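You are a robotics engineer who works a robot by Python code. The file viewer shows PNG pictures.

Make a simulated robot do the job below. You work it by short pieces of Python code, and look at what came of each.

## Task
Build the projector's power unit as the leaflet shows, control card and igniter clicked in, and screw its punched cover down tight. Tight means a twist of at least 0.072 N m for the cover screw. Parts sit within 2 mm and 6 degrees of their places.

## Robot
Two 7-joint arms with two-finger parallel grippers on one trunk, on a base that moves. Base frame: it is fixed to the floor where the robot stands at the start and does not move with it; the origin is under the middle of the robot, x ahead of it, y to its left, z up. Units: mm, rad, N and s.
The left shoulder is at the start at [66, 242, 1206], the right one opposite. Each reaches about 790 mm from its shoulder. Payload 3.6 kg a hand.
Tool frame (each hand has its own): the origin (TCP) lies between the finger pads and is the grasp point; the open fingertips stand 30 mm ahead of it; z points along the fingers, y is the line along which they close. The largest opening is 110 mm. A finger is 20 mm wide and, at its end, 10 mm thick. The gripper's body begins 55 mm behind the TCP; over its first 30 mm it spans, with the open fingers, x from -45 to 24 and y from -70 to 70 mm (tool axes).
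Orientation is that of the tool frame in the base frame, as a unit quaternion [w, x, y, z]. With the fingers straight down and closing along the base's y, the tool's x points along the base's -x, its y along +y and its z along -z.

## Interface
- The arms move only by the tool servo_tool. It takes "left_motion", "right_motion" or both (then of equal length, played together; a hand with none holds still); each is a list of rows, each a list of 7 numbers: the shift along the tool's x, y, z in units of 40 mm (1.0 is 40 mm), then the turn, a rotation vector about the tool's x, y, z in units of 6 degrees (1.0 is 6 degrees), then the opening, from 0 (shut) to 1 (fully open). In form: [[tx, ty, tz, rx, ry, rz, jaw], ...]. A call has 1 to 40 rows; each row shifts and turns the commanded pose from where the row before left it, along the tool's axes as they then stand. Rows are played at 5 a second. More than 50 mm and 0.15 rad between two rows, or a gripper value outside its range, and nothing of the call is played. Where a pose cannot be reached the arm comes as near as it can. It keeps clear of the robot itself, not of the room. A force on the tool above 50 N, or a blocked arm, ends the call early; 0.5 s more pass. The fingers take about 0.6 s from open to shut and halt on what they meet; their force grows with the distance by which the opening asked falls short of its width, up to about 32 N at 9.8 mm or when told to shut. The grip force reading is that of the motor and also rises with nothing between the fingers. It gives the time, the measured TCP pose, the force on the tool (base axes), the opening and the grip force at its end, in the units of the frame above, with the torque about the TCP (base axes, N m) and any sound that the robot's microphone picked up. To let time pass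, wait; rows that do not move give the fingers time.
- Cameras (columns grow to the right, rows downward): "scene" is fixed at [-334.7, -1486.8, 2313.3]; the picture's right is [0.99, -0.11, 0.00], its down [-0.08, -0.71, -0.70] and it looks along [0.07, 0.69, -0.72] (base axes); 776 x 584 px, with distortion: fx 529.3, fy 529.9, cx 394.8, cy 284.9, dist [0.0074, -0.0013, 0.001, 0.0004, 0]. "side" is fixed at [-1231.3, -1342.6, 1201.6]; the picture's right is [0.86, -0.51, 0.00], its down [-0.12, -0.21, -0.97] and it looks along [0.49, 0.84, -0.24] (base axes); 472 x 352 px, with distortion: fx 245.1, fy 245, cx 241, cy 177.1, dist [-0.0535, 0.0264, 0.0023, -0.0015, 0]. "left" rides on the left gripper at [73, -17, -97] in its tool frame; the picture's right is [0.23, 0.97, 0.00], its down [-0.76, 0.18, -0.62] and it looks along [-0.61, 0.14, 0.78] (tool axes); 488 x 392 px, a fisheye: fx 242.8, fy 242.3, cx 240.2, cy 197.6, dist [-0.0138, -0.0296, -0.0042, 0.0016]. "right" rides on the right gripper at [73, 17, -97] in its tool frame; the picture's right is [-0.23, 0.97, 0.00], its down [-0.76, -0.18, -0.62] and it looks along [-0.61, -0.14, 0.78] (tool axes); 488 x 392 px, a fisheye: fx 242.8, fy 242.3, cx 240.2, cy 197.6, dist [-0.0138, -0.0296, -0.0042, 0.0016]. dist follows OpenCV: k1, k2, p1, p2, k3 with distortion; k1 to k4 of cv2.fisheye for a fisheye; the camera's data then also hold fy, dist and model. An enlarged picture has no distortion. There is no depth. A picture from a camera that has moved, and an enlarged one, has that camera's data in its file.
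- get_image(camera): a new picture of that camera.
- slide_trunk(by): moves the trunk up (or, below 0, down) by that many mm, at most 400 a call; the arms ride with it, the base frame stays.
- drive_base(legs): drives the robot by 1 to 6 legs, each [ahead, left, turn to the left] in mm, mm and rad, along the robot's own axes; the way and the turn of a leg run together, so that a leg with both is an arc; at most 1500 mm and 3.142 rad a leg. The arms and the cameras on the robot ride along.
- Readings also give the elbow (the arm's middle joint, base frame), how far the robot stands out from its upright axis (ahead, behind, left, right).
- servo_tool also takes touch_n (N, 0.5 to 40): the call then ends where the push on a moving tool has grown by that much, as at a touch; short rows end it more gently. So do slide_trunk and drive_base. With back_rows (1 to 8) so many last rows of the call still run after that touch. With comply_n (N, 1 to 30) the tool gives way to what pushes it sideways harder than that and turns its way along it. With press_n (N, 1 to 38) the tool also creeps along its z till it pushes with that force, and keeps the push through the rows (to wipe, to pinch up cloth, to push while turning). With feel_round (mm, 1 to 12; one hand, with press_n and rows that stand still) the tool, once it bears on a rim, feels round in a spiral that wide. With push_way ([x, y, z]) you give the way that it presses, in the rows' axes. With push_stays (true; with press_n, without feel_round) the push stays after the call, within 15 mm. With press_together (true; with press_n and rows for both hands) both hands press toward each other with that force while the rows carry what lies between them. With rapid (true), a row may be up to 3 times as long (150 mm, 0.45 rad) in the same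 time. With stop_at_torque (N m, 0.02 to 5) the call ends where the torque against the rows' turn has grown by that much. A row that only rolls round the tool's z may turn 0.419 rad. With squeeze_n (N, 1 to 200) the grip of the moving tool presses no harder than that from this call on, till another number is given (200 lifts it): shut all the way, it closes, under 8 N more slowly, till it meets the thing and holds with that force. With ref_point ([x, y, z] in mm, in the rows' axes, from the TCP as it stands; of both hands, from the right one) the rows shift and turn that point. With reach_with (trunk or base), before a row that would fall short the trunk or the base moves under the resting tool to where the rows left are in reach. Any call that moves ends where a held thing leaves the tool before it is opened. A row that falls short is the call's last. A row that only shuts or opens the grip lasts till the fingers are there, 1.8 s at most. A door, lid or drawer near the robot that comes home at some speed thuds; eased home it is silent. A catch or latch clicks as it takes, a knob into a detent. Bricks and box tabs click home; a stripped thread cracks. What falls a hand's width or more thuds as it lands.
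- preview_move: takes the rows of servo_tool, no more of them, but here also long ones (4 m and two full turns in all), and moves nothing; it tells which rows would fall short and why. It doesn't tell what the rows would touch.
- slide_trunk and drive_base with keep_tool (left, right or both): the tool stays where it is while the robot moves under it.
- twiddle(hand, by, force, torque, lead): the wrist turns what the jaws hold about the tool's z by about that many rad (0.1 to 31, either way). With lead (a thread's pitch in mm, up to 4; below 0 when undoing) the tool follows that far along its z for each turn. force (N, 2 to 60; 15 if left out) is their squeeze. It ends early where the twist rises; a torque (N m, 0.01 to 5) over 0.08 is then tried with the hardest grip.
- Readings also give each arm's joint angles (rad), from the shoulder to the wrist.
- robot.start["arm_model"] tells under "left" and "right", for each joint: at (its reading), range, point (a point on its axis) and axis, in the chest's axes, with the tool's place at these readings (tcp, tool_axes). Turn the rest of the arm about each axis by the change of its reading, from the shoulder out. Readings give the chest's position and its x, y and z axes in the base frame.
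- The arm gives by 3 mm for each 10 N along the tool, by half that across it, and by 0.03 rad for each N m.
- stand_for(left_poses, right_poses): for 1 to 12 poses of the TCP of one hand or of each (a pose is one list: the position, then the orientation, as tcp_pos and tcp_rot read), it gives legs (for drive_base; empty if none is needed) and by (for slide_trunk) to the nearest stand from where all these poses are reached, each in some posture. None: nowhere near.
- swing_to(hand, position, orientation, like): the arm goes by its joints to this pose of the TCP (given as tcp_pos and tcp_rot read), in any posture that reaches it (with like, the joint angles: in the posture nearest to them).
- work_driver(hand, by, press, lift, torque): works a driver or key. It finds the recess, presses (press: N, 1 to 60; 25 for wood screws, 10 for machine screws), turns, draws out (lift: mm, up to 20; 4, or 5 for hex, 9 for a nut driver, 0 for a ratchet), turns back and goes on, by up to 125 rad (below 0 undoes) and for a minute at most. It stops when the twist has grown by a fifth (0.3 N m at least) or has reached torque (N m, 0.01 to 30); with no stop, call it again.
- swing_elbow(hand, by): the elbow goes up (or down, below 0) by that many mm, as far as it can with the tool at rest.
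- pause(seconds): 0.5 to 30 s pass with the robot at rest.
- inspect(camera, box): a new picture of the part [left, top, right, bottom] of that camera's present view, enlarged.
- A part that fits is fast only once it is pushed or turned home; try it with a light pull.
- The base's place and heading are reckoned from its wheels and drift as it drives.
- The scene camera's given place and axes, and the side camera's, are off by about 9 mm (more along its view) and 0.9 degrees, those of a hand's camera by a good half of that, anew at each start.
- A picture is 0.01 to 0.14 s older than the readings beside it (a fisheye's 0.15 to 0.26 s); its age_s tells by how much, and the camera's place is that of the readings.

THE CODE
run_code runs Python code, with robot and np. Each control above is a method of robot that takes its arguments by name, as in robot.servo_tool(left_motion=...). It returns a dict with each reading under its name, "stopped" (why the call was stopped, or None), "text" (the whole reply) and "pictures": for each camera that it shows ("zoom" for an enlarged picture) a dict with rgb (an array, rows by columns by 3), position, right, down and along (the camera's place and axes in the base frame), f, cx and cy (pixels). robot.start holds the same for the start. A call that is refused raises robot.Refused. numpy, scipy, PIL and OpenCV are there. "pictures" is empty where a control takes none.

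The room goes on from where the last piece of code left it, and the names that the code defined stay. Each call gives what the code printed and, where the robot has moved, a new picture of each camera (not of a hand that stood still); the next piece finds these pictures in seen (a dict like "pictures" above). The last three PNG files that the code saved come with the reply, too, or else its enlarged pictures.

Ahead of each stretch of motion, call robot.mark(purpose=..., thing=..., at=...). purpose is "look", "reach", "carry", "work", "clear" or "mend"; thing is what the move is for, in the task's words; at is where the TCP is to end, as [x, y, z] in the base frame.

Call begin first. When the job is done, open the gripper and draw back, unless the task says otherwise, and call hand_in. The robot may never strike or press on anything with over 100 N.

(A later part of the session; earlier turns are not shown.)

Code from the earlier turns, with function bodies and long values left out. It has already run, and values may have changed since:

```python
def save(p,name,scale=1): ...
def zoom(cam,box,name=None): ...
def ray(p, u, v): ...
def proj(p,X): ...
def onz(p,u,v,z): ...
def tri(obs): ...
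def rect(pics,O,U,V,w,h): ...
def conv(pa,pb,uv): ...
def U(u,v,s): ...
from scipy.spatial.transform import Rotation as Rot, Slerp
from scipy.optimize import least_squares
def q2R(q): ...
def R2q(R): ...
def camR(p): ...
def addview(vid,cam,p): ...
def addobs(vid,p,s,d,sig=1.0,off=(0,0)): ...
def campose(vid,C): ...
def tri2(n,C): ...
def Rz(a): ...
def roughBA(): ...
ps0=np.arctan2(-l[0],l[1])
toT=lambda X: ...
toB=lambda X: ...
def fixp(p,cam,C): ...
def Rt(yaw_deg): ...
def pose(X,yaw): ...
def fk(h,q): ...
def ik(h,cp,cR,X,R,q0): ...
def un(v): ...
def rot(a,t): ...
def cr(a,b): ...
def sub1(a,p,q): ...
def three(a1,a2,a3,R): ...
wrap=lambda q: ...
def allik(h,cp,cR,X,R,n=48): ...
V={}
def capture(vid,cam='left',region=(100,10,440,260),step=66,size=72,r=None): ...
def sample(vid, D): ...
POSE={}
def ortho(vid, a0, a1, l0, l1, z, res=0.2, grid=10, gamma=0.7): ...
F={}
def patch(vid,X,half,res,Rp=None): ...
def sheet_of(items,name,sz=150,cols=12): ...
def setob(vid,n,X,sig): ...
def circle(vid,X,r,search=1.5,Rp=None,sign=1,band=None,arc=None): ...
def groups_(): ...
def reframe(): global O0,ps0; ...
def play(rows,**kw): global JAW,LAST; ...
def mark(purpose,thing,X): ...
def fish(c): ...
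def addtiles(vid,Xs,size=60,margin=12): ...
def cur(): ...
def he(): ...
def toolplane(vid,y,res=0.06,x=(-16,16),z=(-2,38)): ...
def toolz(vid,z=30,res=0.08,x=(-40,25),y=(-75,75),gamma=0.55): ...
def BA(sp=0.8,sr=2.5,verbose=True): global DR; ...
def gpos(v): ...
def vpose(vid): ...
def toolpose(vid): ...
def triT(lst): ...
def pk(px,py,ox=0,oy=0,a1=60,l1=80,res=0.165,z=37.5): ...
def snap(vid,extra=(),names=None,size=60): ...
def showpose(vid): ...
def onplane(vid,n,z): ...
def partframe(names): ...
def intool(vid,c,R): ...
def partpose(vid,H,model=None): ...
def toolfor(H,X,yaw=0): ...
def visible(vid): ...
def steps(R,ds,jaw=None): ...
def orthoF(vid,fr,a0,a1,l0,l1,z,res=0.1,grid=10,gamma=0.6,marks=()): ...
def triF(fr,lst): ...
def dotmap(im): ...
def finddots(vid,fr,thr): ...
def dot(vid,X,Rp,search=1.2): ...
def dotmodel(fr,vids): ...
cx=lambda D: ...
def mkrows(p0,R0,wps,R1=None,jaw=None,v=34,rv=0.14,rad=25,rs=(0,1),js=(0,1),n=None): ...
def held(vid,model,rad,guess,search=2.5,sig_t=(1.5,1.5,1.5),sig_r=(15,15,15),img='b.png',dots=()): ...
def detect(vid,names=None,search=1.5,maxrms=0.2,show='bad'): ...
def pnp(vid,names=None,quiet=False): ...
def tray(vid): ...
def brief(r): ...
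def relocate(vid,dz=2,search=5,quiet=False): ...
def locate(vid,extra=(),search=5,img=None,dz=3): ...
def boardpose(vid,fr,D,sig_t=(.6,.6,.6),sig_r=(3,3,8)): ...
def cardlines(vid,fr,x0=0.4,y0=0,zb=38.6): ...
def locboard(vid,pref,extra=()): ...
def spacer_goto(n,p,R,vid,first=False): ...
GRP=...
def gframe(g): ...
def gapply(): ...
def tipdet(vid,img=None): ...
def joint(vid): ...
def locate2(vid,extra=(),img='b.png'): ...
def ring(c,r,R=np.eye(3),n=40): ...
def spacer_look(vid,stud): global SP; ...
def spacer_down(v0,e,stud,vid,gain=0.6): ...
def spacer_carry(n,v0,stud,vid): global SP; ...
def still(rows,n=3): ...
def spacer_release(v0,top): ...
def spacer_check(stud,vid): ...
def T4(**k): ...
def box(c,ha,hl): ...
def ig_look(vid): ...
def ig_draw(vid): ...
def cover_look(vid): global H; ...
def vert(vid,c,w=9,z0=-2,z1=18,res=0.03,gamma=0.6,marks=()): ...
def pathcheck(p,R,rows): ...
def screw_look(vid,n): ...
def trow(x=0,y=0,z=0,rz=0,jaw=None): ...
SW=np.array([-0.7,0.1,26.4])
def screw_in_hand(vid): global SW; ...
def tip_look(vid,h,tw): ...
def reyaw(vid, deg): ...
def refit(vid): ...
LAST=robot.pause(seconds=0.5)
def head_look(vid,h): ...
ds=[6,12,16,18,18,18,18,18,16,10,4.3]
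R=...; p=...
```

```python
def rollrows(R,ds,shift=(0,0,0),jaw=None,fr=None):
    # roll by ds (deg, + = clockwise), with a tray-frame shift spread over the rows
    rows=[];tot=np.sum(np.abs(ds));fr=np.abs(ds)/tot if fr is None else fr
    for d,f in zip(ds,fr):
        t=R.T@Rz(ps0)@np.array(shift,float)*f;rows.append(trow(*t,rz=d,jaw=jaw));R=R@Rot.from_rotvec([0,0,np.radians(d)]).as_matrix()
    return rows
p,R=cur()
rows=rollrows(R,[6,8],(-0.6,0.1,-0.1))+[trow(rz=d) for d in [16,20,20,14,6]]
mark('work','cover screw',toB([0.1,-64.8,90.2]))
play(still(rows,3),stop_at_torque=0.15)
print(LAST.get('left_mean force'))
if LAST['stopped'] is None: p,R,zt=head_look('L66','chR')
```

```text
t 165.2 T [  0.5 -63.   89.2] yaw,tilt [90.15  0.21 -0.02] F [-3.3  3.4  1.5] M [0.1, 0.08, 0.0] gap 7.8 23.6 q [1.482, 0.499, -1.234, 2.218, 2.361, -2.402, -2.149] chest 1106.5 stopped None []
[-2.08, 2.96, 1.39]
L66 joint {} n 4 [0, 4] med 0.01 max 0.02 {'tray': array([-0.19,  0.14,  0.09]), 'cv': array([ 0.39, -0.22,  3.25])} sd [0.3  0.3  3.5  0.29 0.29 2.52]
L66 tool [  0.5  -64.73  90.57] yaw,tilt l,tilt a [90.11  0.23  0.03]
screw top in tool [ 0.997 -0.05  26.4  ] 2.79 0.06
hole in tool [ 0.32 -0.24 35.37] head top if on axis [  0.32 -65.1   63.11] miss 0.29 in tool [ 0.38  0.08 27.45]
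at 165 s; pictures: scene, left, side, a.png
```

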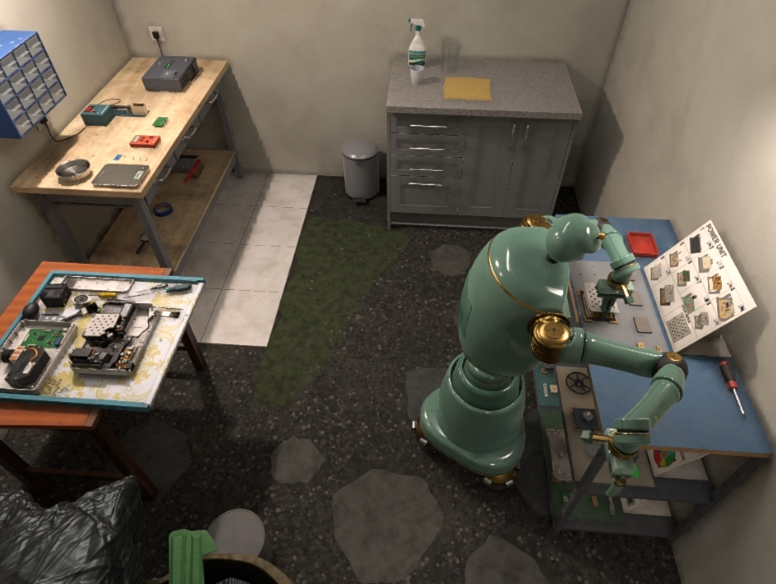

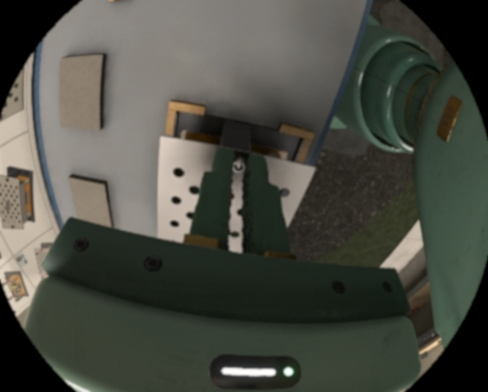

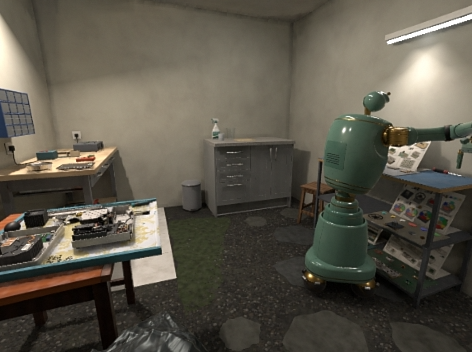

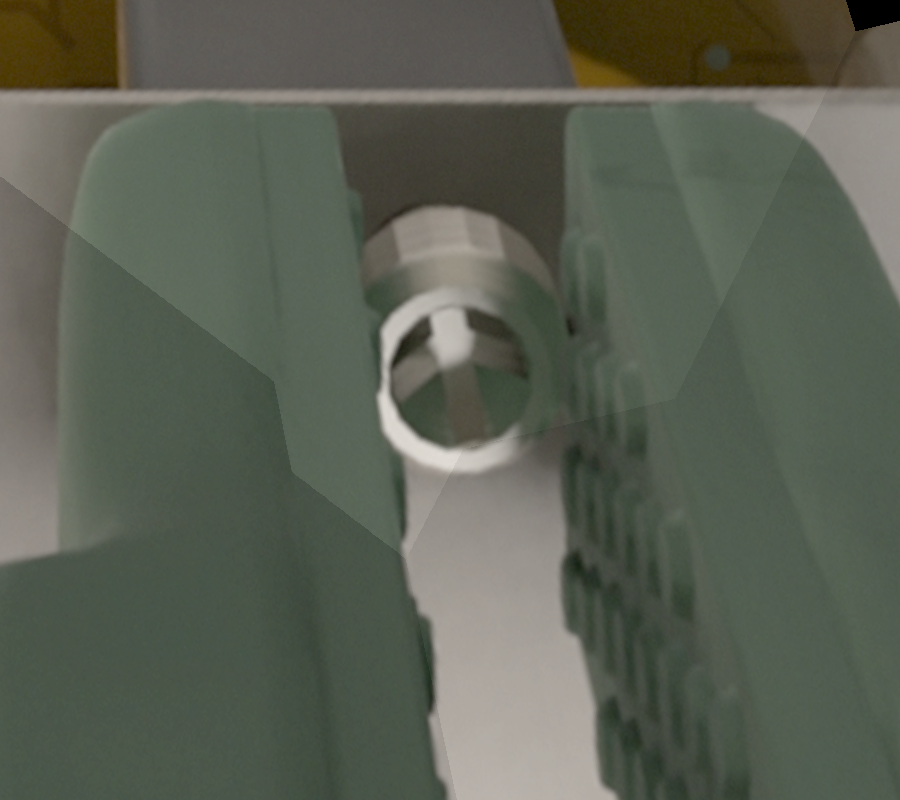

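```python
mark('reach','cover screw',toB([0.1,-64.8,88.5]))
play(still([trow(jaw=13/110)],3))
print(LAST.get('left_mean force'))
SW=np.array([0.3,0.1,28.0])
def head_look(vid,h,z0=None,img='a.png'):
    p,R=cur();H=F[h][0]+Rz(ps0)@AX[h];z0=ZT if z0 is None else z0;X=H+[0,0,z0-55.2]
    p,R=locate2(vid,[H,X],img=None);H=F[h][0]+Rz(ps0)@AX[h];X=H+[0,0,z0-55.2];addtiles(vid,[X],size=44,margin=14)
    c=circle(vid,X,2.8,2.0);o,_=vpose(vid);d=c['X']-o
    s=(H-o)[:2]@d[:2]/(d[:2]@d[:2]);Y=o+s*d
    print('axis in tool',(R.T@(H-p)).round(2),'head top if on axis',toT(Y).round(2),'miss',np.linalg.norm((Y-H)[:2]).round(2),'in tool',(R.T@(Y-p)).round(2),'r,rms',round(c['r'],2),round(c['rms'],2))
    save(toolz(vid,z=30,x=(-18,14),y=(-18,18),res=0.04),img);return p,R,toT(Y)[2]
AX={'chR':np.array([-0.27,0.33,0]),'chL':np.array([0,0.3,0])};ZT=62
p,R,zt=head_look('L67','chR')
```

```text
t 167.2 T [  1.  -63.   89.2] yaw,tilt [89.9   0.23  0.21] F [-0.   0.8  1.8] M [-0.01, 0.02, 0.02] gap 12.9 0.0 q [1.482, 0.499, -1.234, 2.217, 2.365, -2.403, -2.152] chest 1106.5 stopped None []
[-0.81, 0.53, 1.42]
L67 joint {} n 4 [0, 4] med 0.02 max 0.03 {'tray': array([-0.19,  0.14,  0.09]), 'cv': array([ 0.39, -0.21,  3.93])} sd [0.3  0.3  3.5  0.29 0.29 2.55]
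L67 tool [  1.02 -64.73  90.54] yaw,tilt l,tilt a [89.87  0.29  0.18]
axis in tool [ 0.08  0.47 35.35] head top if on axis [  0.28 -64.72  62.43] miss 0.1 in tool [ 0.08  0.6  28.12] r,rms 2.84 0.03
at 167 s; pictures: scene, left, side, a.png
```

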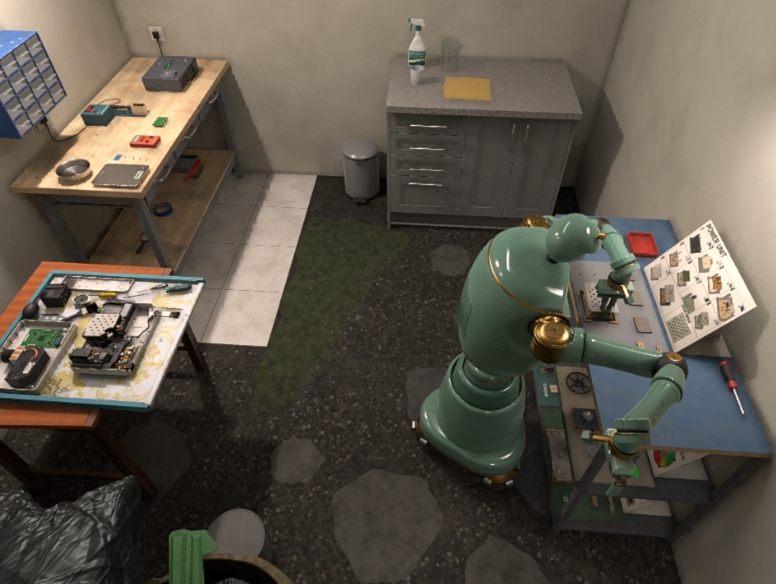

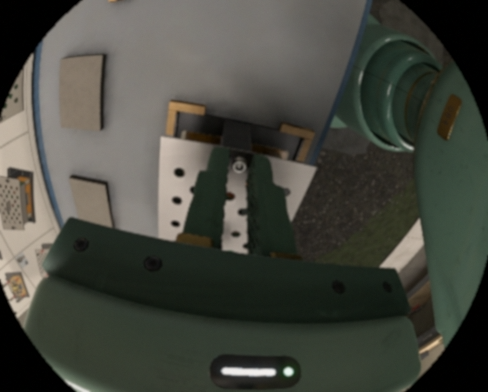

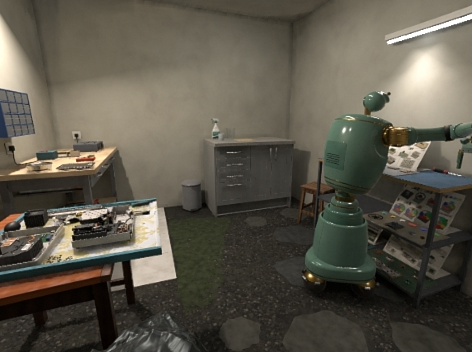

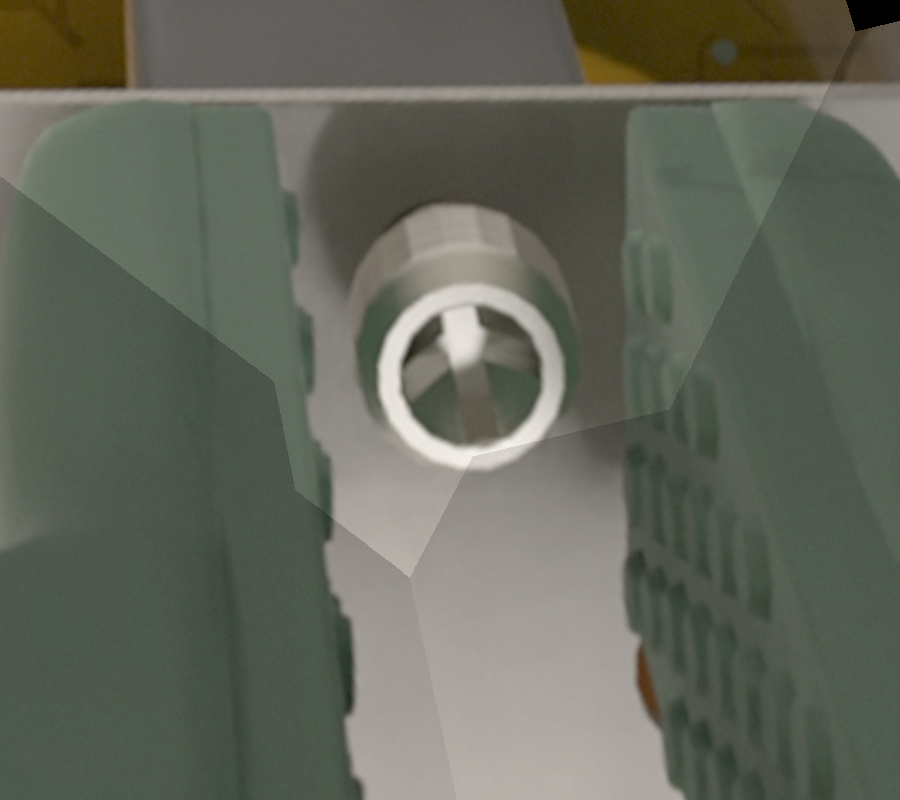

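```python
p,R=cur()
play(still(steps(R,[[-0.1,0,-0.4],[-0.1,0,-0.5],[0,0,-0.5],[0,0,-0.5],[0,0,-0.5],[0,0,-0.5]]),3),touch_n=4,back_rows=3)
print(LAST.get('left_mean force'))
p,R,zt=head_look('L68','chR')
```

```text
t 169.1 T [  0.8 -63.2  89.1] yaw,tilt [90.37 -0.34  0.2 ] F [1.4 0.6 1.4] M [-0.02, -0.04, 0.0] gap 13.0 1.2 q [1.485, 0.499, -1.239, 2.224, 2.356, -2.402, -2.138] chest 1106.5 stopped None ['a touch in row 4; it went on from row 7']
[0.39, 0.2, 1.79]
L68 joint {} n 4 [0, 4] med 0.02 max 0.03 {'tray': array([-0.19,  0.14,  0.09]), 'cv': array([ 0.41, -0.18,  4.12])} sd [0.3  0.3  3.5  0.29 0.29 2.53]
L68 tool [  0.8  -64.86  90.57] yaw,tilt l,tilt a [90.36 -0.26  0.19]
axis in tool [-0.08  0.56 35.37] head top if on axis [  0.25 -64.7   62.48] miss 0.15 in tool [-0.07  0.68 28.08] r,rms 2.84 0.04
at 169 s; pictures: scene, side, a.png
```

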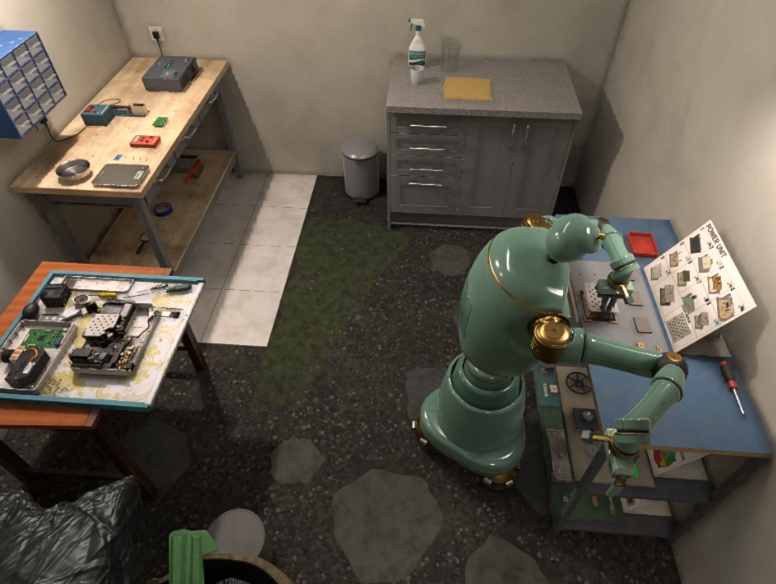

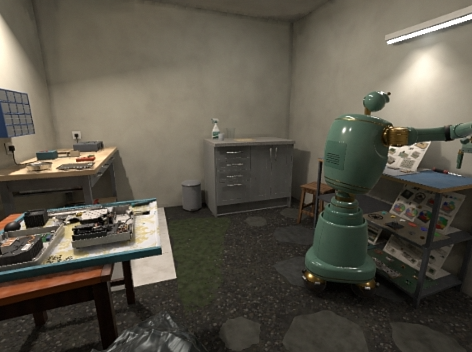

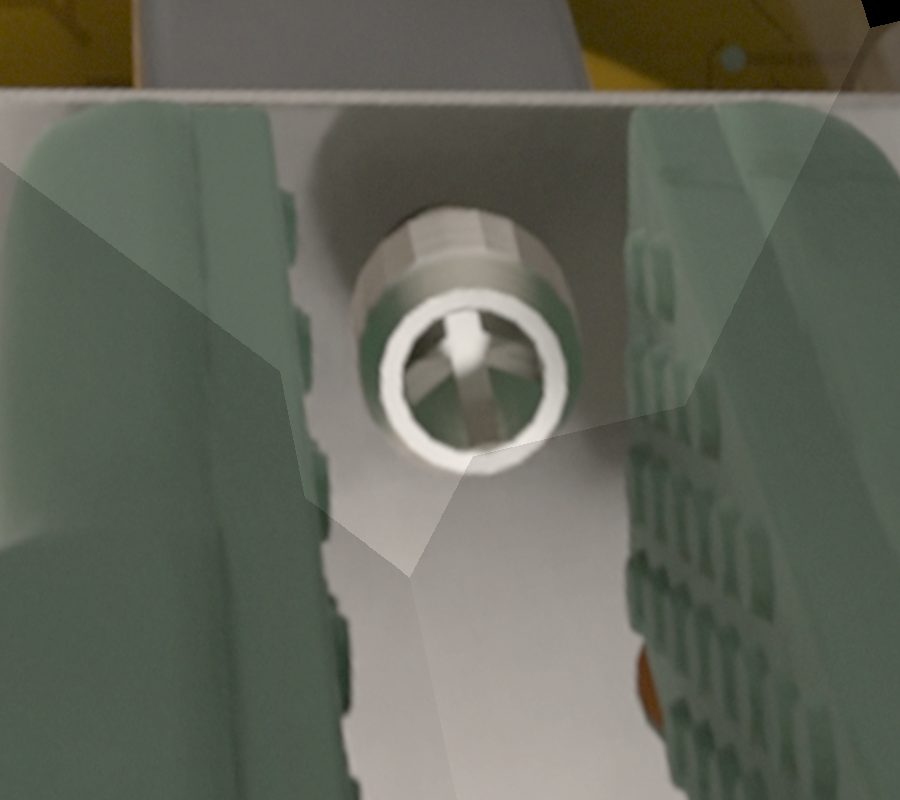

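```python
def headray(vid,h,z0):
    X=F[h][0]+Rz(ps0)@AX[h]+[0,0,z0-55.2];c=circle(vid,X,2.8,1.5);o,_=vpose(vid)
    # in the cover's frame as fitted for that view
    joint(vid);o2,_=vpose(vid);c=circle(vid,c['X'],2.8,0.6)
    cc,Rc=gframe('cv');Hh=Rc.T@(F[h][0]-cc)
    return Rc.T@(o2-cc)-Hh,Rc.T@(c['X']-cc)-Hh,c['rms']
RAYS={}
for vid in ['L64','L65','L66','L67','L68']:
    RAYS[vid]=headray(vid,'chR',62.5);o,X,r=RAYS[vid];print(vid,X.round(2),((X-o)/(X-o)[2]).round(3),round(r,2))
th=dict(L64=0,L65=154,L66=244,L67=244,L68=244)
def f(x):
    out=[]
    for v,(o,X,r) in RAYS.items():
        z=x[2]-x[3]*th[v]/360;d=(X-o)/(X-o)[2];out+=list((X+d*(z-X[2]))[:2]-x[:2])
    return out
s=least_squares(f,[0,0,7,0.8]);print(s.x.round(2),np.round(s.fun,2))
save(np.hstack([vert('L68',[0.2,-64.7],w=12,z0=50,z1=72,res=0.04),vert('L65',[0.2,-64.7],w=12,z0=50,z1=72,res=0.04)]),'a.png')
```

```text
L64 joint {} n 28 [0, 28] med 0.02 max 0.07 {'tray': array([-0.19,  0.14,  0.09]), 'cv': array([ 0.46, -0.19,  2.92])} sd [0.3  0.3  3.5  0.3  0.29 2.37]
L64 [-0.07  0.25  7.3 ] [-0.585  0.152  1.   ] 0.06
L65 joint {} n 28 [0, 28] med 0.02 max 0.05 {'tray': array([-0.19,  0.14,  0.09]), 'cv': array([ 0.45, -0.17,  2.56])} sd [0.3  0.3  3.5  0.29 0.29 2.29]
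L65 [-0.51  0.32  7.3 ] [0.587 0.118 1.   ] 0.28
L66 joint {} n 4 [0, 4] med 0.01 max 0.02 {'tray': array([-0.19,  0.14,  0.09]), 'cv': array([ 0.47, -0.17,  3.42])} sd [0.3  0.3  3.5  0.29 0.29 2.5 ]
L66 [-0.36  0.3   7.3 ] [ 0.123 -0.588  1.   ] 0.06
L67 joint {} n 4 [0, 4] med 0.02 max 0.03 {'tray': array([-0.19,  0.14,  0.09]), 'cv': array([ 0.47, -0.16,  4.01])} sd [0.3  0.3  3.5  0.29 0.29 2.54]
L67 [-0.36  0.27  7.3 ] [ 0.125 -0.592  1.   ] 0.03
L68 joint {} n 4 [0, 4] med 0.02 max 0.03 {'tray': array([-0.19,  0.14,  0.09]), 'cv': array([ 0.47, -0.14,  4.15])} sd [0.3  0.3  3.5  0.29 0.29 2.53]
L68 [-0.42  0.29  7.3 ] [ 0.121 -0.592  1.   ] 0.04
[-0.4   0.34  7.88  0.97] [-0.01  0.   -0.02  0.    0.03  0.01  0.02 -0.02 -0.03  0.  ]
at 169 s; pictures: a.png
```

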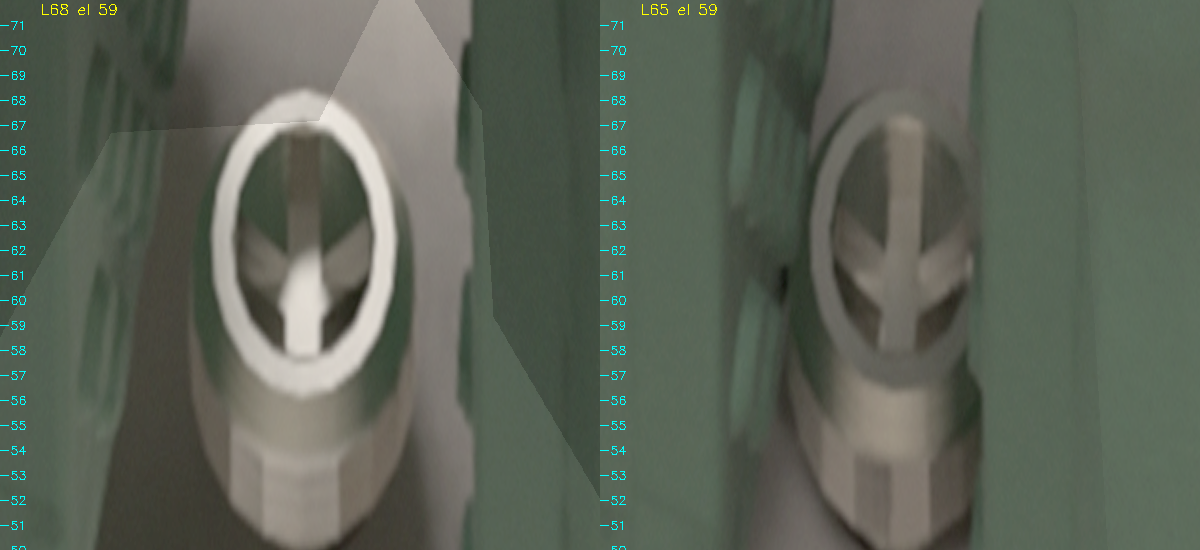

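```python
AX['chR']=np.array([-0.4,0.34,0]);ZT=62.4
def prof(total,vmax=22.5):
    for N in range(2,38):
        v=np.minimum(1,np.minimum(np.arange(N)+0.9,np.arange(N)[::-1]+0.7)/3.0)
        if abs(total)*v.max()/v.sum()<=vmax: break
    return total*v/v.sum()
def backrows(R,deg,shift,hop=1.5,jaw=15/110):
    ds=prof(-deg);rows=rollrows(R,ds,(shift[0],shift[1],0),jaw=jaw);up=hop+max(shift[2],0);dn=up-shift[2]
    for i,f in zip((0,1),(0.6,0.4)): rows[i][2]-=up*f/40
    for i,f in zip((-3,-2,-1),(0.35,0.4,0.25)): rows[i][2]+=dn*f/40
    return rows
p,R=cur()
mark('work','cover screw',toB([0.2,-64.7,91.6]))
play(still(backrows(R,310,(0,0.1,1.6))),squeeze_n=12)
print(LAST.get('left_mean force'))
p,R,zt=head_look('L69','chR')
```

```text
t 173.2 T [ -0.2 -65.3  91. ] yaw,tilt [40.13  0.08 -0.23] F [-0.4 -0.3 -0.1] M [0.0, 0.01, 0.02] gap 16.1 0.0 q [2.361, 0.417, -2.112, 2.225, 2.176, -1.23, 2.635] chest 1102.9 stopped None []
[0.17, 0.21, 0.25]
L69 joint {} n 16 [0, 16] med 0.02 max 0.07 {'tray': array([-0.19,  0.14,  0.09]), 'cv': array([ 0.51, -0.16,  2.97])} sd [0.3  0.3  3.5  0.29 0.29 2.39]
L69 tool [ -0.14 -65.12  91.95] yaw,tilt l,tilt a [40.19  0.08 -0.28]
axis in tool [-0.8   0.19 36.75] head top if on axis [  0.3  -64.64  62.47] miss 0.01 in tool [-0.77  0.17 29.48] r,rms 2.84 0.03
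at 173 s; pictures: scene, left, side, a.png
```

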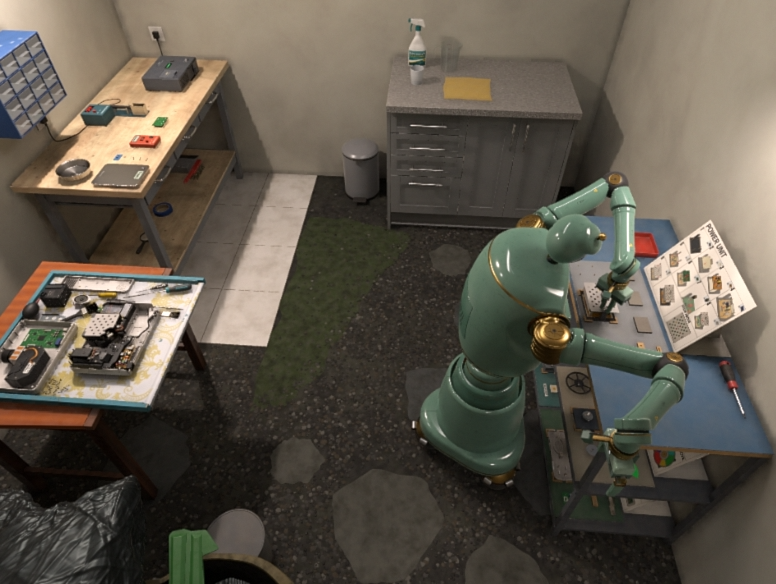

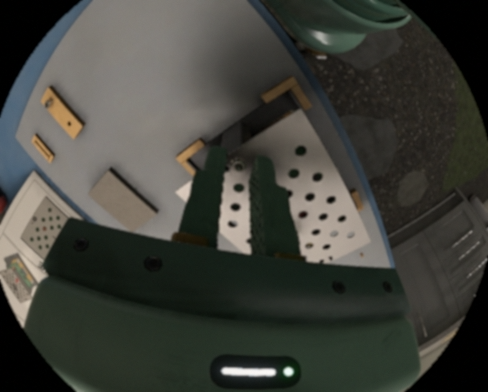

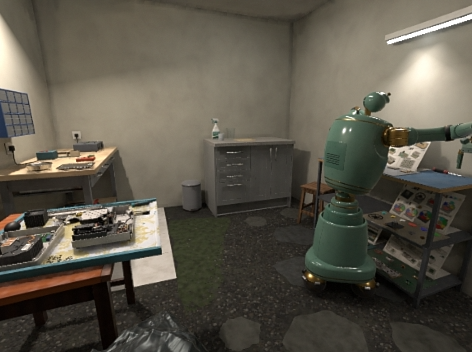

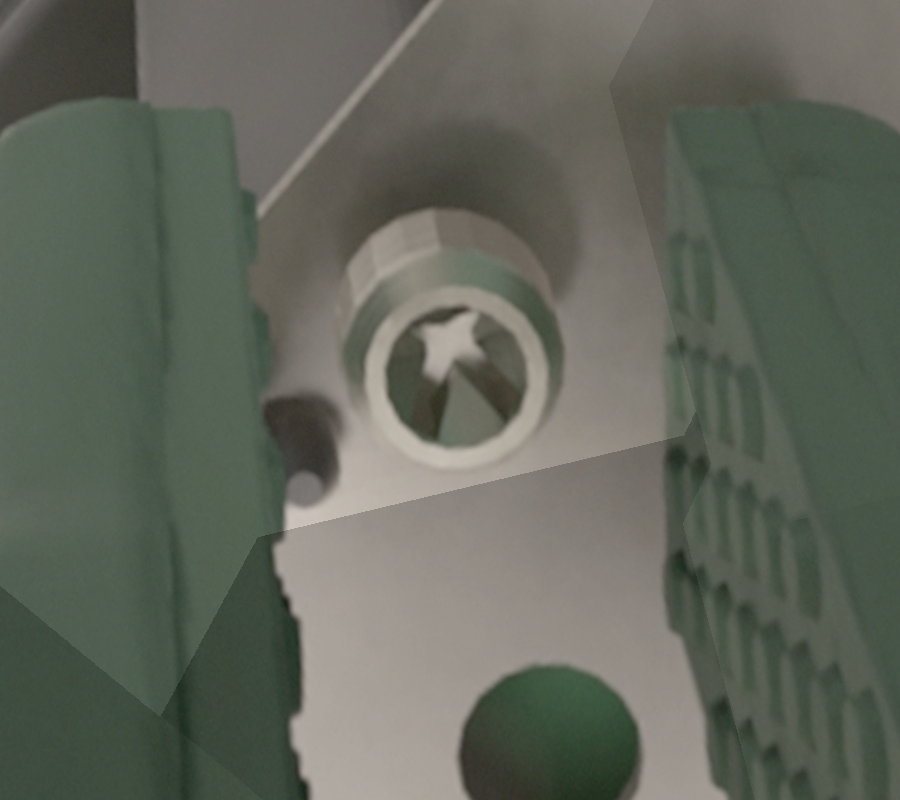

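```python
p,R=cur()
play(steps(R,[[0.15,0.2,-0.3]],jaw=0)+[trow(jaw=0)]*5)
print(LAST.get('left_mean force'))
if 7<LAST['left_finger_gap']<9.5:
    p,R=cur()
    play(still(rollrows(R,prof(350),(-0.3,-0.2,-0.4))),stop_at_torque=0.12)
    print(LAST.get('left_mean force'))
ZT=61.8
p,R,zt=head_look('L70','chR')
```

```text
t 175.2 T [  0.9 -63.1  90.1] yaw,tilt [40.06  0.16 -0.16] F [-0.2  0.8 -0.5] M [0.04, -0.03, 0.02] gap 7.7 11.2 q [2.36, 0.415, -2.114, 2.224, 2.178, -1.23, 2.634] chest 1102.9 stopped None []
[0.58, 1.18, -0.21]
t 179.5 T [  1.2 -63.6  88.8] yaw,tilt [49.74 -0.11  0.08] F [-3.1  0.8 -0.1] M [0.01, 0.08, 0.03] gap 7.7 11.5 q [1.419, 0.476, -1.164, 2.222, 2.435, -2.539, -2.756] chest 1106.2 stopped None []
[-3.52, 0.54, 0.05]
L70 joint {} n 13 [0, 13] med 0.02 max 0.02 {'tray': array([-0.19,  0.14,  0.09]), 'cv': array([ 0.57, -0.11,  3.41])} sd [0.3  0.3  3.5  0.3  0.3  2.38]
L70 tool [  0.16 -65.25  90.92] yaw,tilt l,tilt a [49.74 -0.1   0.27]
axis in tool [-0.49  0.18 35.72] head top if on axis [  0.42 -64.61  61.76] miss 0.03 in tool [-0.52  0.16 29.16] r,rms 2.84 0.04
at 180 s; pictures: scene, left, side, a.png
```

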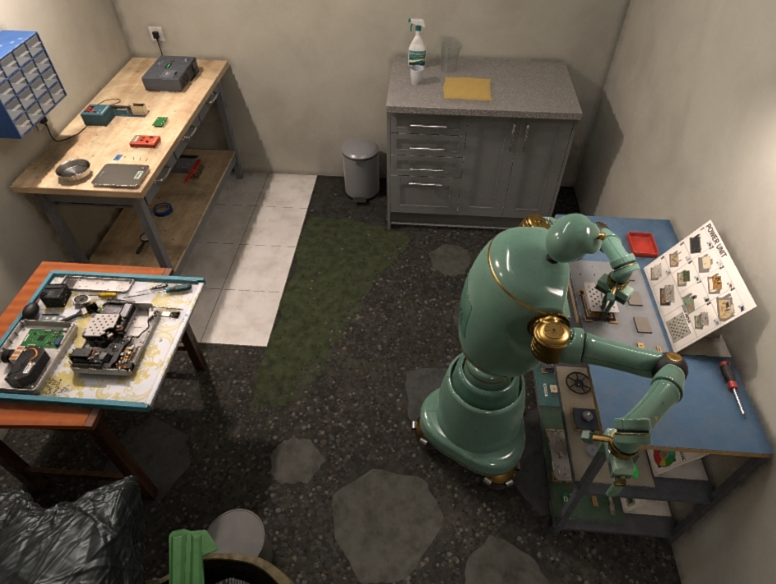

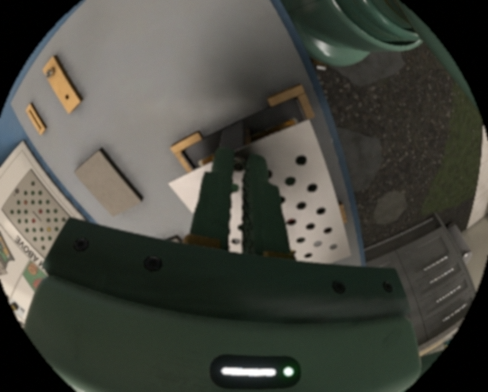

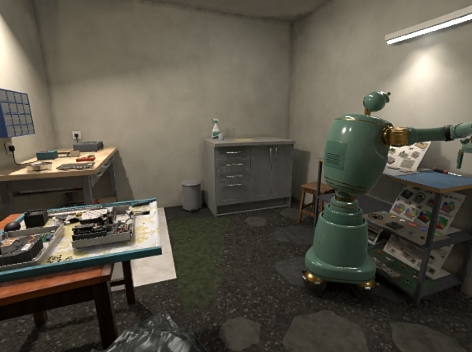

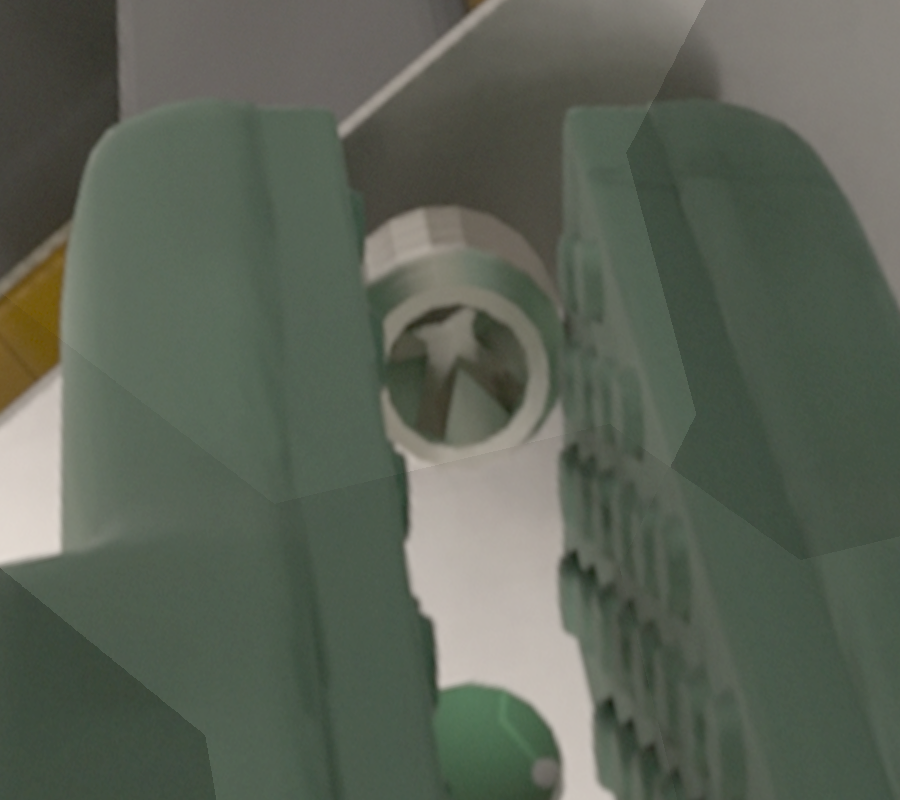

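```python
def stroke(vid,h,zt,up=0.3,dn=0.4,deg=350,back=350,lat=(0.3,0.2),tq=0.12):
    global ZT
    p,R=cur()
    play([trow(jaw=14/110)]+backrows(R,back,(lat[0],lat[1],up),hop=1.0,jaw=14/110)+[trow(jaw=14/110)]+[trow(jaw=0)]*2)
    if 6.8<LAST['left_finger_gap']<9.5:
        p,R=cur()
        play(still(rollrows(R,prof(deg),(-lat[0],-lat[1],-dn)),2),stop_at_torque=tq)
        print(LAST.get('left_mean force'))
    ZT=zt
    if LAST['stopped'] is None: return head_look(vid,h)
out=stroke('L71','chR',61.0)
```

```text
t 184.9 T [  0.3 -64.5  91.4] yaw,tilt [40.31  0.14 -0.  ] F [-1.7 -0.   0.5] M [-0.01, -0.01, -0.02] gap 7.5 24.1 q [2.396, 0.384, -2.162, 2.218, 2.182, -1.171, 2.606] chest 1106.2 stopped None []
t 189.1 T [  1.6 -63.4  91.8] yaw,tilt [49.72  0.07 -0.16] F [-0.7 -0.7  2.7] M [0.01, 0.03, 0.0] gap 0.0 0.1 q [1.447, 0.487, -1.189, 2.22, 2.407, -2.48, -2.798] chest 1106.0 stopped stopped in row 20 (left hand): the held thing left the tool; the commanded pose is now the measured one []
[-0.41, -0.57, 2.39]
at 189 s; pictures: scene, left, side
```

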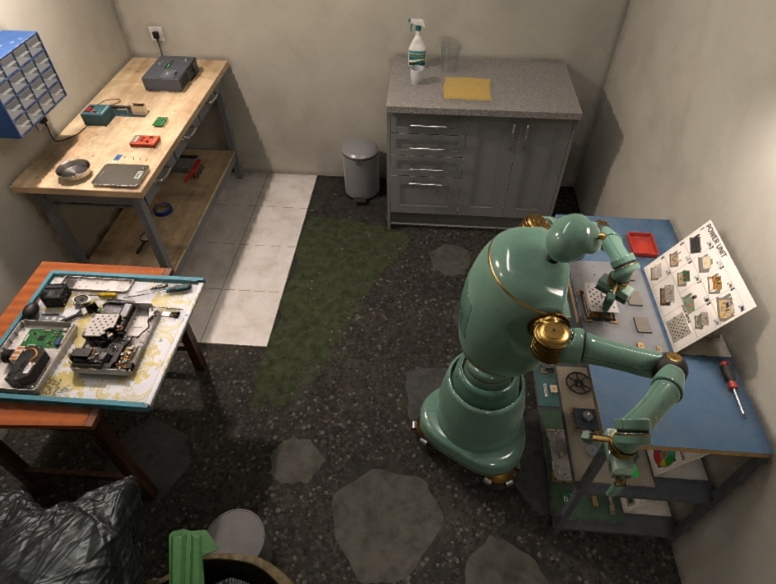

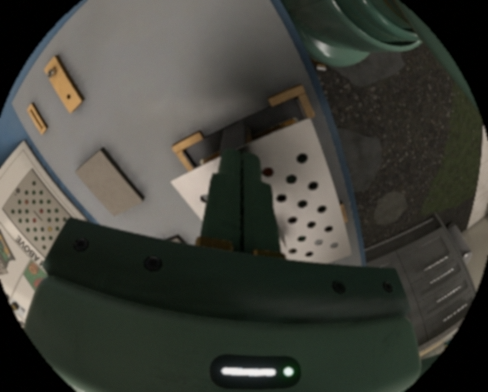

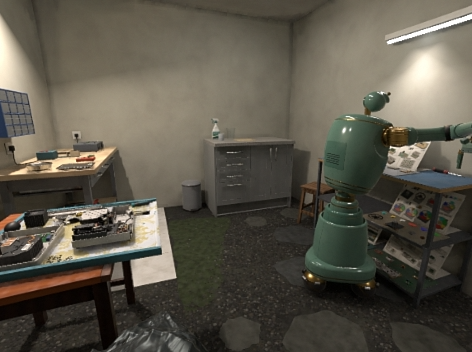

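```python
p,R=locate2('L71',[F['chR'][0]],img=None)
save(toolz('L71',z=30,x=(-18,14),y=(-18,18),res=0.04),'a.png')
```

```text
L71 joint {} n 15 [0, 15] med 0.02 max 0.04 {'tray': array([-0.19,  0.14,  0.09]), 'cv': array([ 0.55, -0.1 ,  3.82])} sd [0.3  0.3  3.5  0.29 0.29 2.3 ]
L71 tool [  1.28 -65.06  92.81] yaw,tilt l,tilt a [49.69  0.05 -0.16]
at 189 s; pictures: a.png
```

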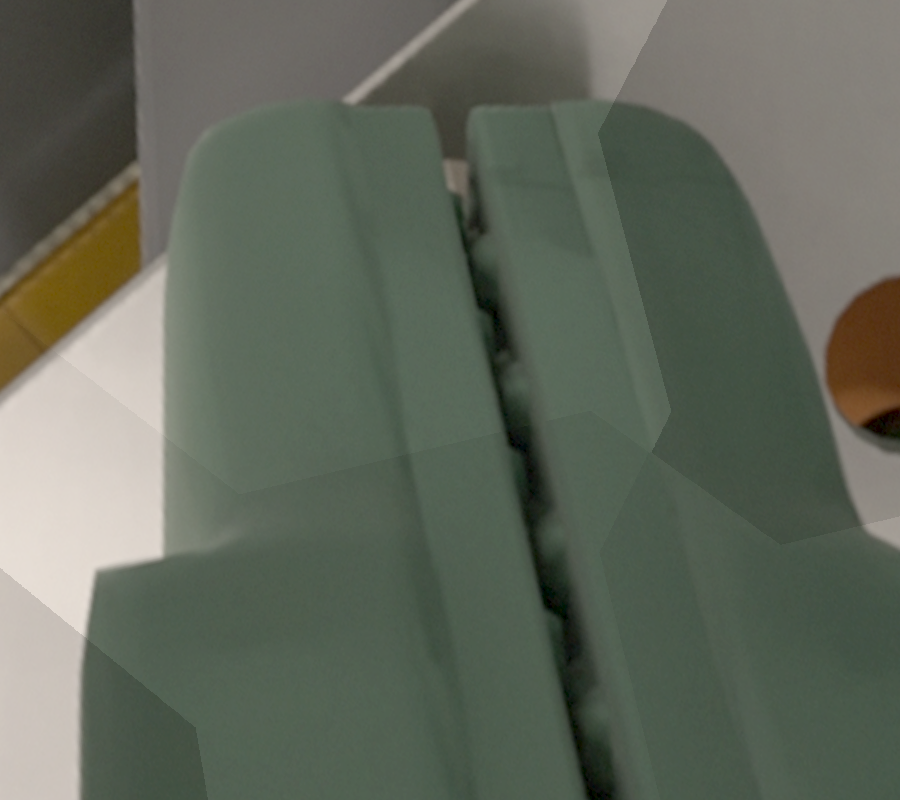

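```python
XS=6.7;HALF=48
def axis(h): return F[h][0]+Rz(ps0)@AX[h]
def griptgt(h,yaw,z): X=toT(axis(h)-Rt(yaw)@[XS,0.1,0]);return np.array([X[0],X[1],z])
p,_=toolpose('L71');_,R=cur()
tg=griptgt('chR',-180+HALF,92.0);d=tg-(toT(p)+[0,0,-0.6]);print(tg,d)
mark('work','cover screw',toB([tg[0],tg[1],88.5]))
rows=[trow(z=-1.5,jaw=14/110)]+backrows(R,49.7-(180+HALF)+360*0 if False else (310.3-180+HALF),(d[0],d[1],d[2]-1.5),hop=0,jaw=14/110)
play(still(rows))
ZT=61.0
p,R,zt=head_look('L72','chR')
```

```text
[ -4.159 -69.489  92.   ] [-5.436 -4.426 -0.213]
t 192.1 T [ -3.3 -67.1  90.6] yaw,tilt [-131.86    0.14   -0.03] F [-0.1  0.6  0. ] M [0.01, -0.02, -0.01] gap 14.1 0.0 q [1.963, 0.525, -1.716, 2.231, 2.173, -1.726, -0.082] chest 1106.3 stopped None []
L72 joint {} n 28 [0, 28] med 0.02 max 0.05 {'tray': array([-0.19,  0.14,  0.09]), 'cv': array([ 0.5 , -0.07,  1.14])} sd [0.3  0.3  3.5  0.3  0.29 2.55]
L72 tool [ -2.92 -68.67  92.17] yaw,tilt l,tilt a [-131.78    0.06   -0.02]
axis in tool [ 5.16 -0.42 36.97] head top if on axis [  1.13 -65.08  60.48] miss 1.09 in tool [ 5.4   0.65 31.69] r,rms 2.86 0.34
at 192 s; pictures: scene, left, side, a.png
```

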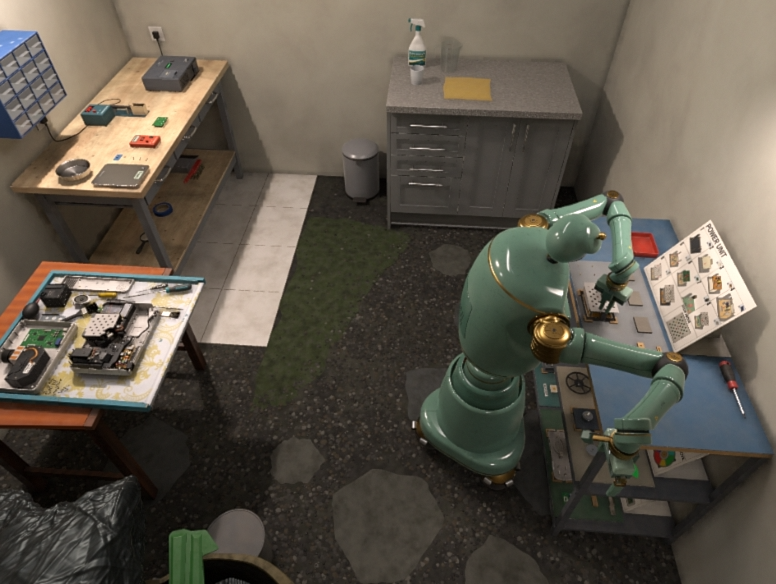

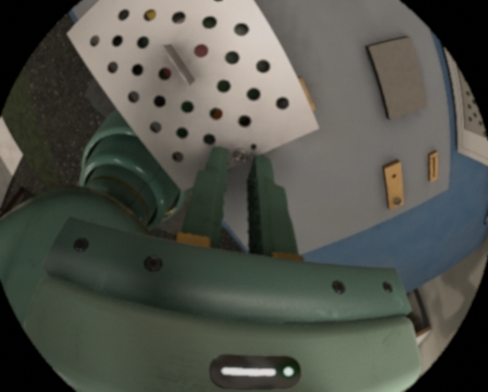

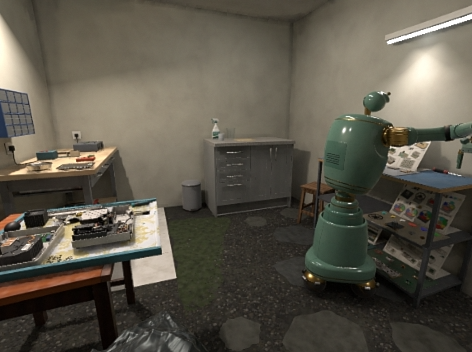

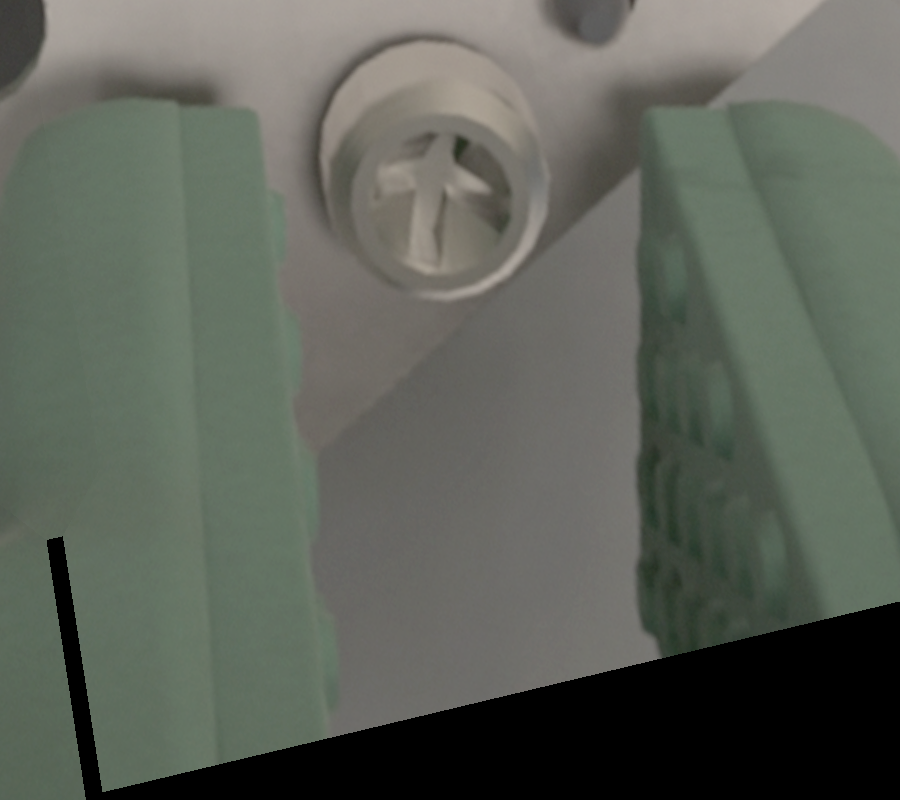

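```python
play(still([trow(x=-0.7,y=-0.25,z=0.5),trow(x=-0.5,y=-0.15,z=0.9),trow(z=1.2),trow(z=1.0)]),touch_n=4.5)
ZT=60.8
p,R,zt=head_look('L73','chR',img='b.png')
A=R.T@(axis('chR')-p)
if LAST['stopped'] is None and 6.0<A[0]<7.6 and abs(A[1])<0.9 and 87.9<toT(p)[2]<89.2:
    play([trow(jaw=0)]*4)
    play(still([trow(rz=d) for d in prof(2*HALF,16)]),ref_point=[float(A[0]),0.1,0],stop_at_torque=0.12)
    print(LAST.get('left_mean force'))
    if LAST['stopped'] is None: p,R,zt=head_look('L74','chR')
```

```text
t 193.7 T [ -5.7 -67.4  87.6] yaw,tilt [-131.8     0.04   -0.08] F [-0.2 -0.  -0.3] M [-0.01, -0.01, -0.01] gap 14.1 0.0 q [1.957, 0.522, -1.719, 2.232, 2.159, -1.721, -0.079] chest 1106.3 stopped None []
L73 joint {} n 27 [0, 27] med 0.02 max 0.06 {'tray': array([-0.19,  0.14,  0.09]), 'cv': array([ 0.46, -0.1 ,  2.52])} sd [0.3  0.3  3.5  0.3  0.29 2.38]
L73 tool [ -4.87 -68.94  89.25] yaw,tilt l,tilt a [-131.88    0.02   -0.04]
axis in tool [ 6.67  0.87 34.05] head top if on axis [  0.72 -64.85  59.72] miss 0.57 in tool [ 6.8   1.42 29.53] r,rms 2.91 0.44
at 194 s; pictures: scene, left, side, b.png
```

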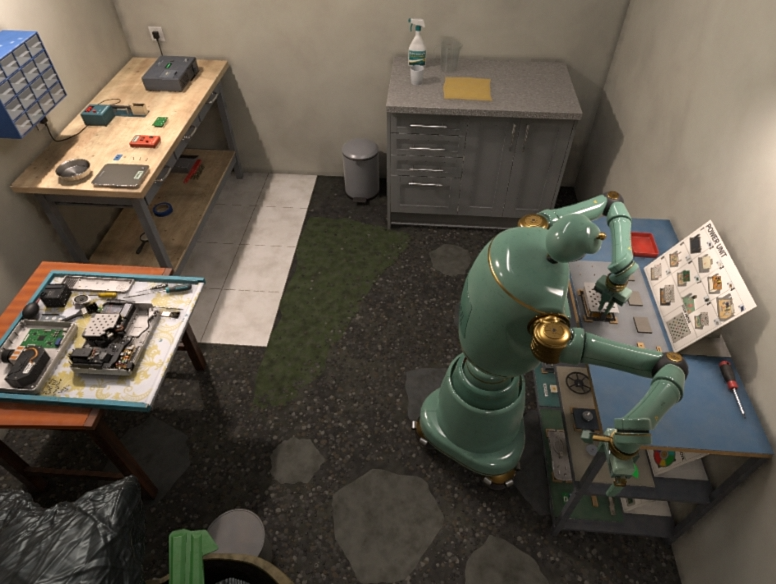

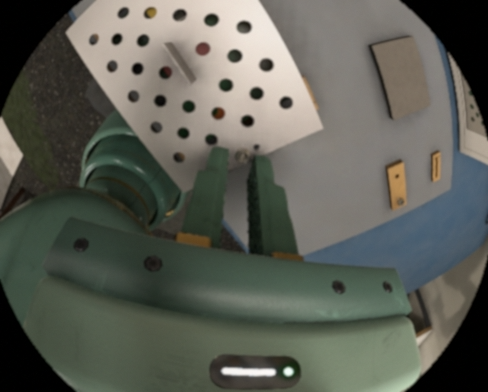

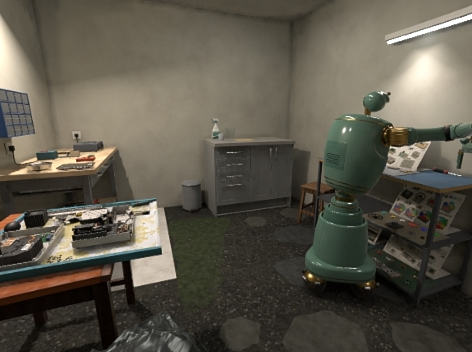

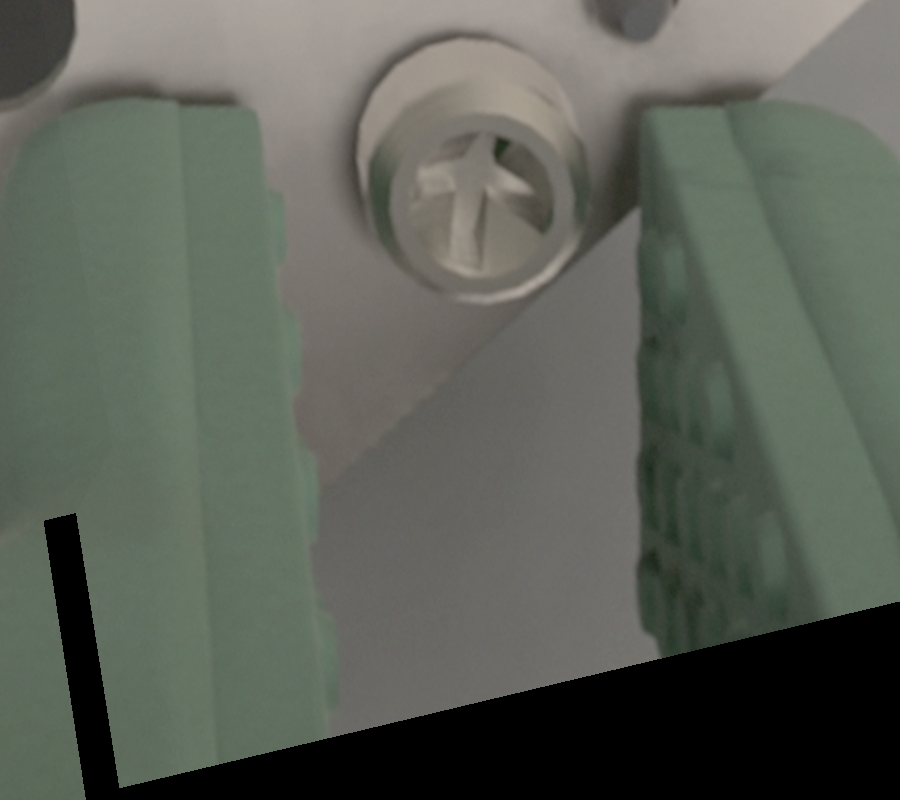

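```python
play([trow(y=0.35,z=0.7)]+[trow(jaw=0)]*4)
print(LAST.get('left_mean force'))
RP=[6.7,0.1,0]
play(still([trow(rz=d) for d in prof(2*HALF,16)]),ref_point=RP,stop_at_torque=0.12)
print(LAST.get('left_mean force'))
ZT=60.5
if LAST['stopped'] is None: p,R,zt=head_look('L74','chR')
```

```text
t 195.0 T [ -5.1 -67.7  87.2] yaw,tilt [-131.79    0.01   -0.04] F [1.7 0.4 1.5] M [-0.04, -0.06, 0.0] gap 7.8 23.5 q [1.955, 0.52, -1.719, 2.231, 2.159, -1.723, -0.079] chest 1106.3 stopped None []
[1.46, 0.2, 1.45]
t 197.5 T [ -4.9 -58.5  86.2] yaw,tilt [131.99  -0.13  -0.22] F [-0.2  0.7  1.3] M [0.01, -0.01, -0.01] gap 7.8 23.5 q [1.686, 0.562, -1.443, 2.253, 2.231, -2.072, -1.599] chest 1104.9 stopped None []
[-0.47, 1.51, 1.9]
L74 joint {} n 18 [0, 18] med 0.02 max 0.05 {'tray': array([-0.19,  0.14,  0.09]), 'cv': array([ 0.4 , -0.11,  2.3 ])} sd [0.3  0.3  3.5  0.3  0.29 2.3 ]
L74 tool [ -3.85 -59.73  88.6 ] yaw,tilt l,tilt a [131.98  -0.13  -0.22]
axis in tool [ 6.14  0.26 33.43] head top if on axis [  0.2  -64.51  60.43] miss 0.1 in tool [ 6.14  0.17 28.2 ] r,rms 2.86 0.12
at 198 s; pictures: scene, left, side, a.png
```

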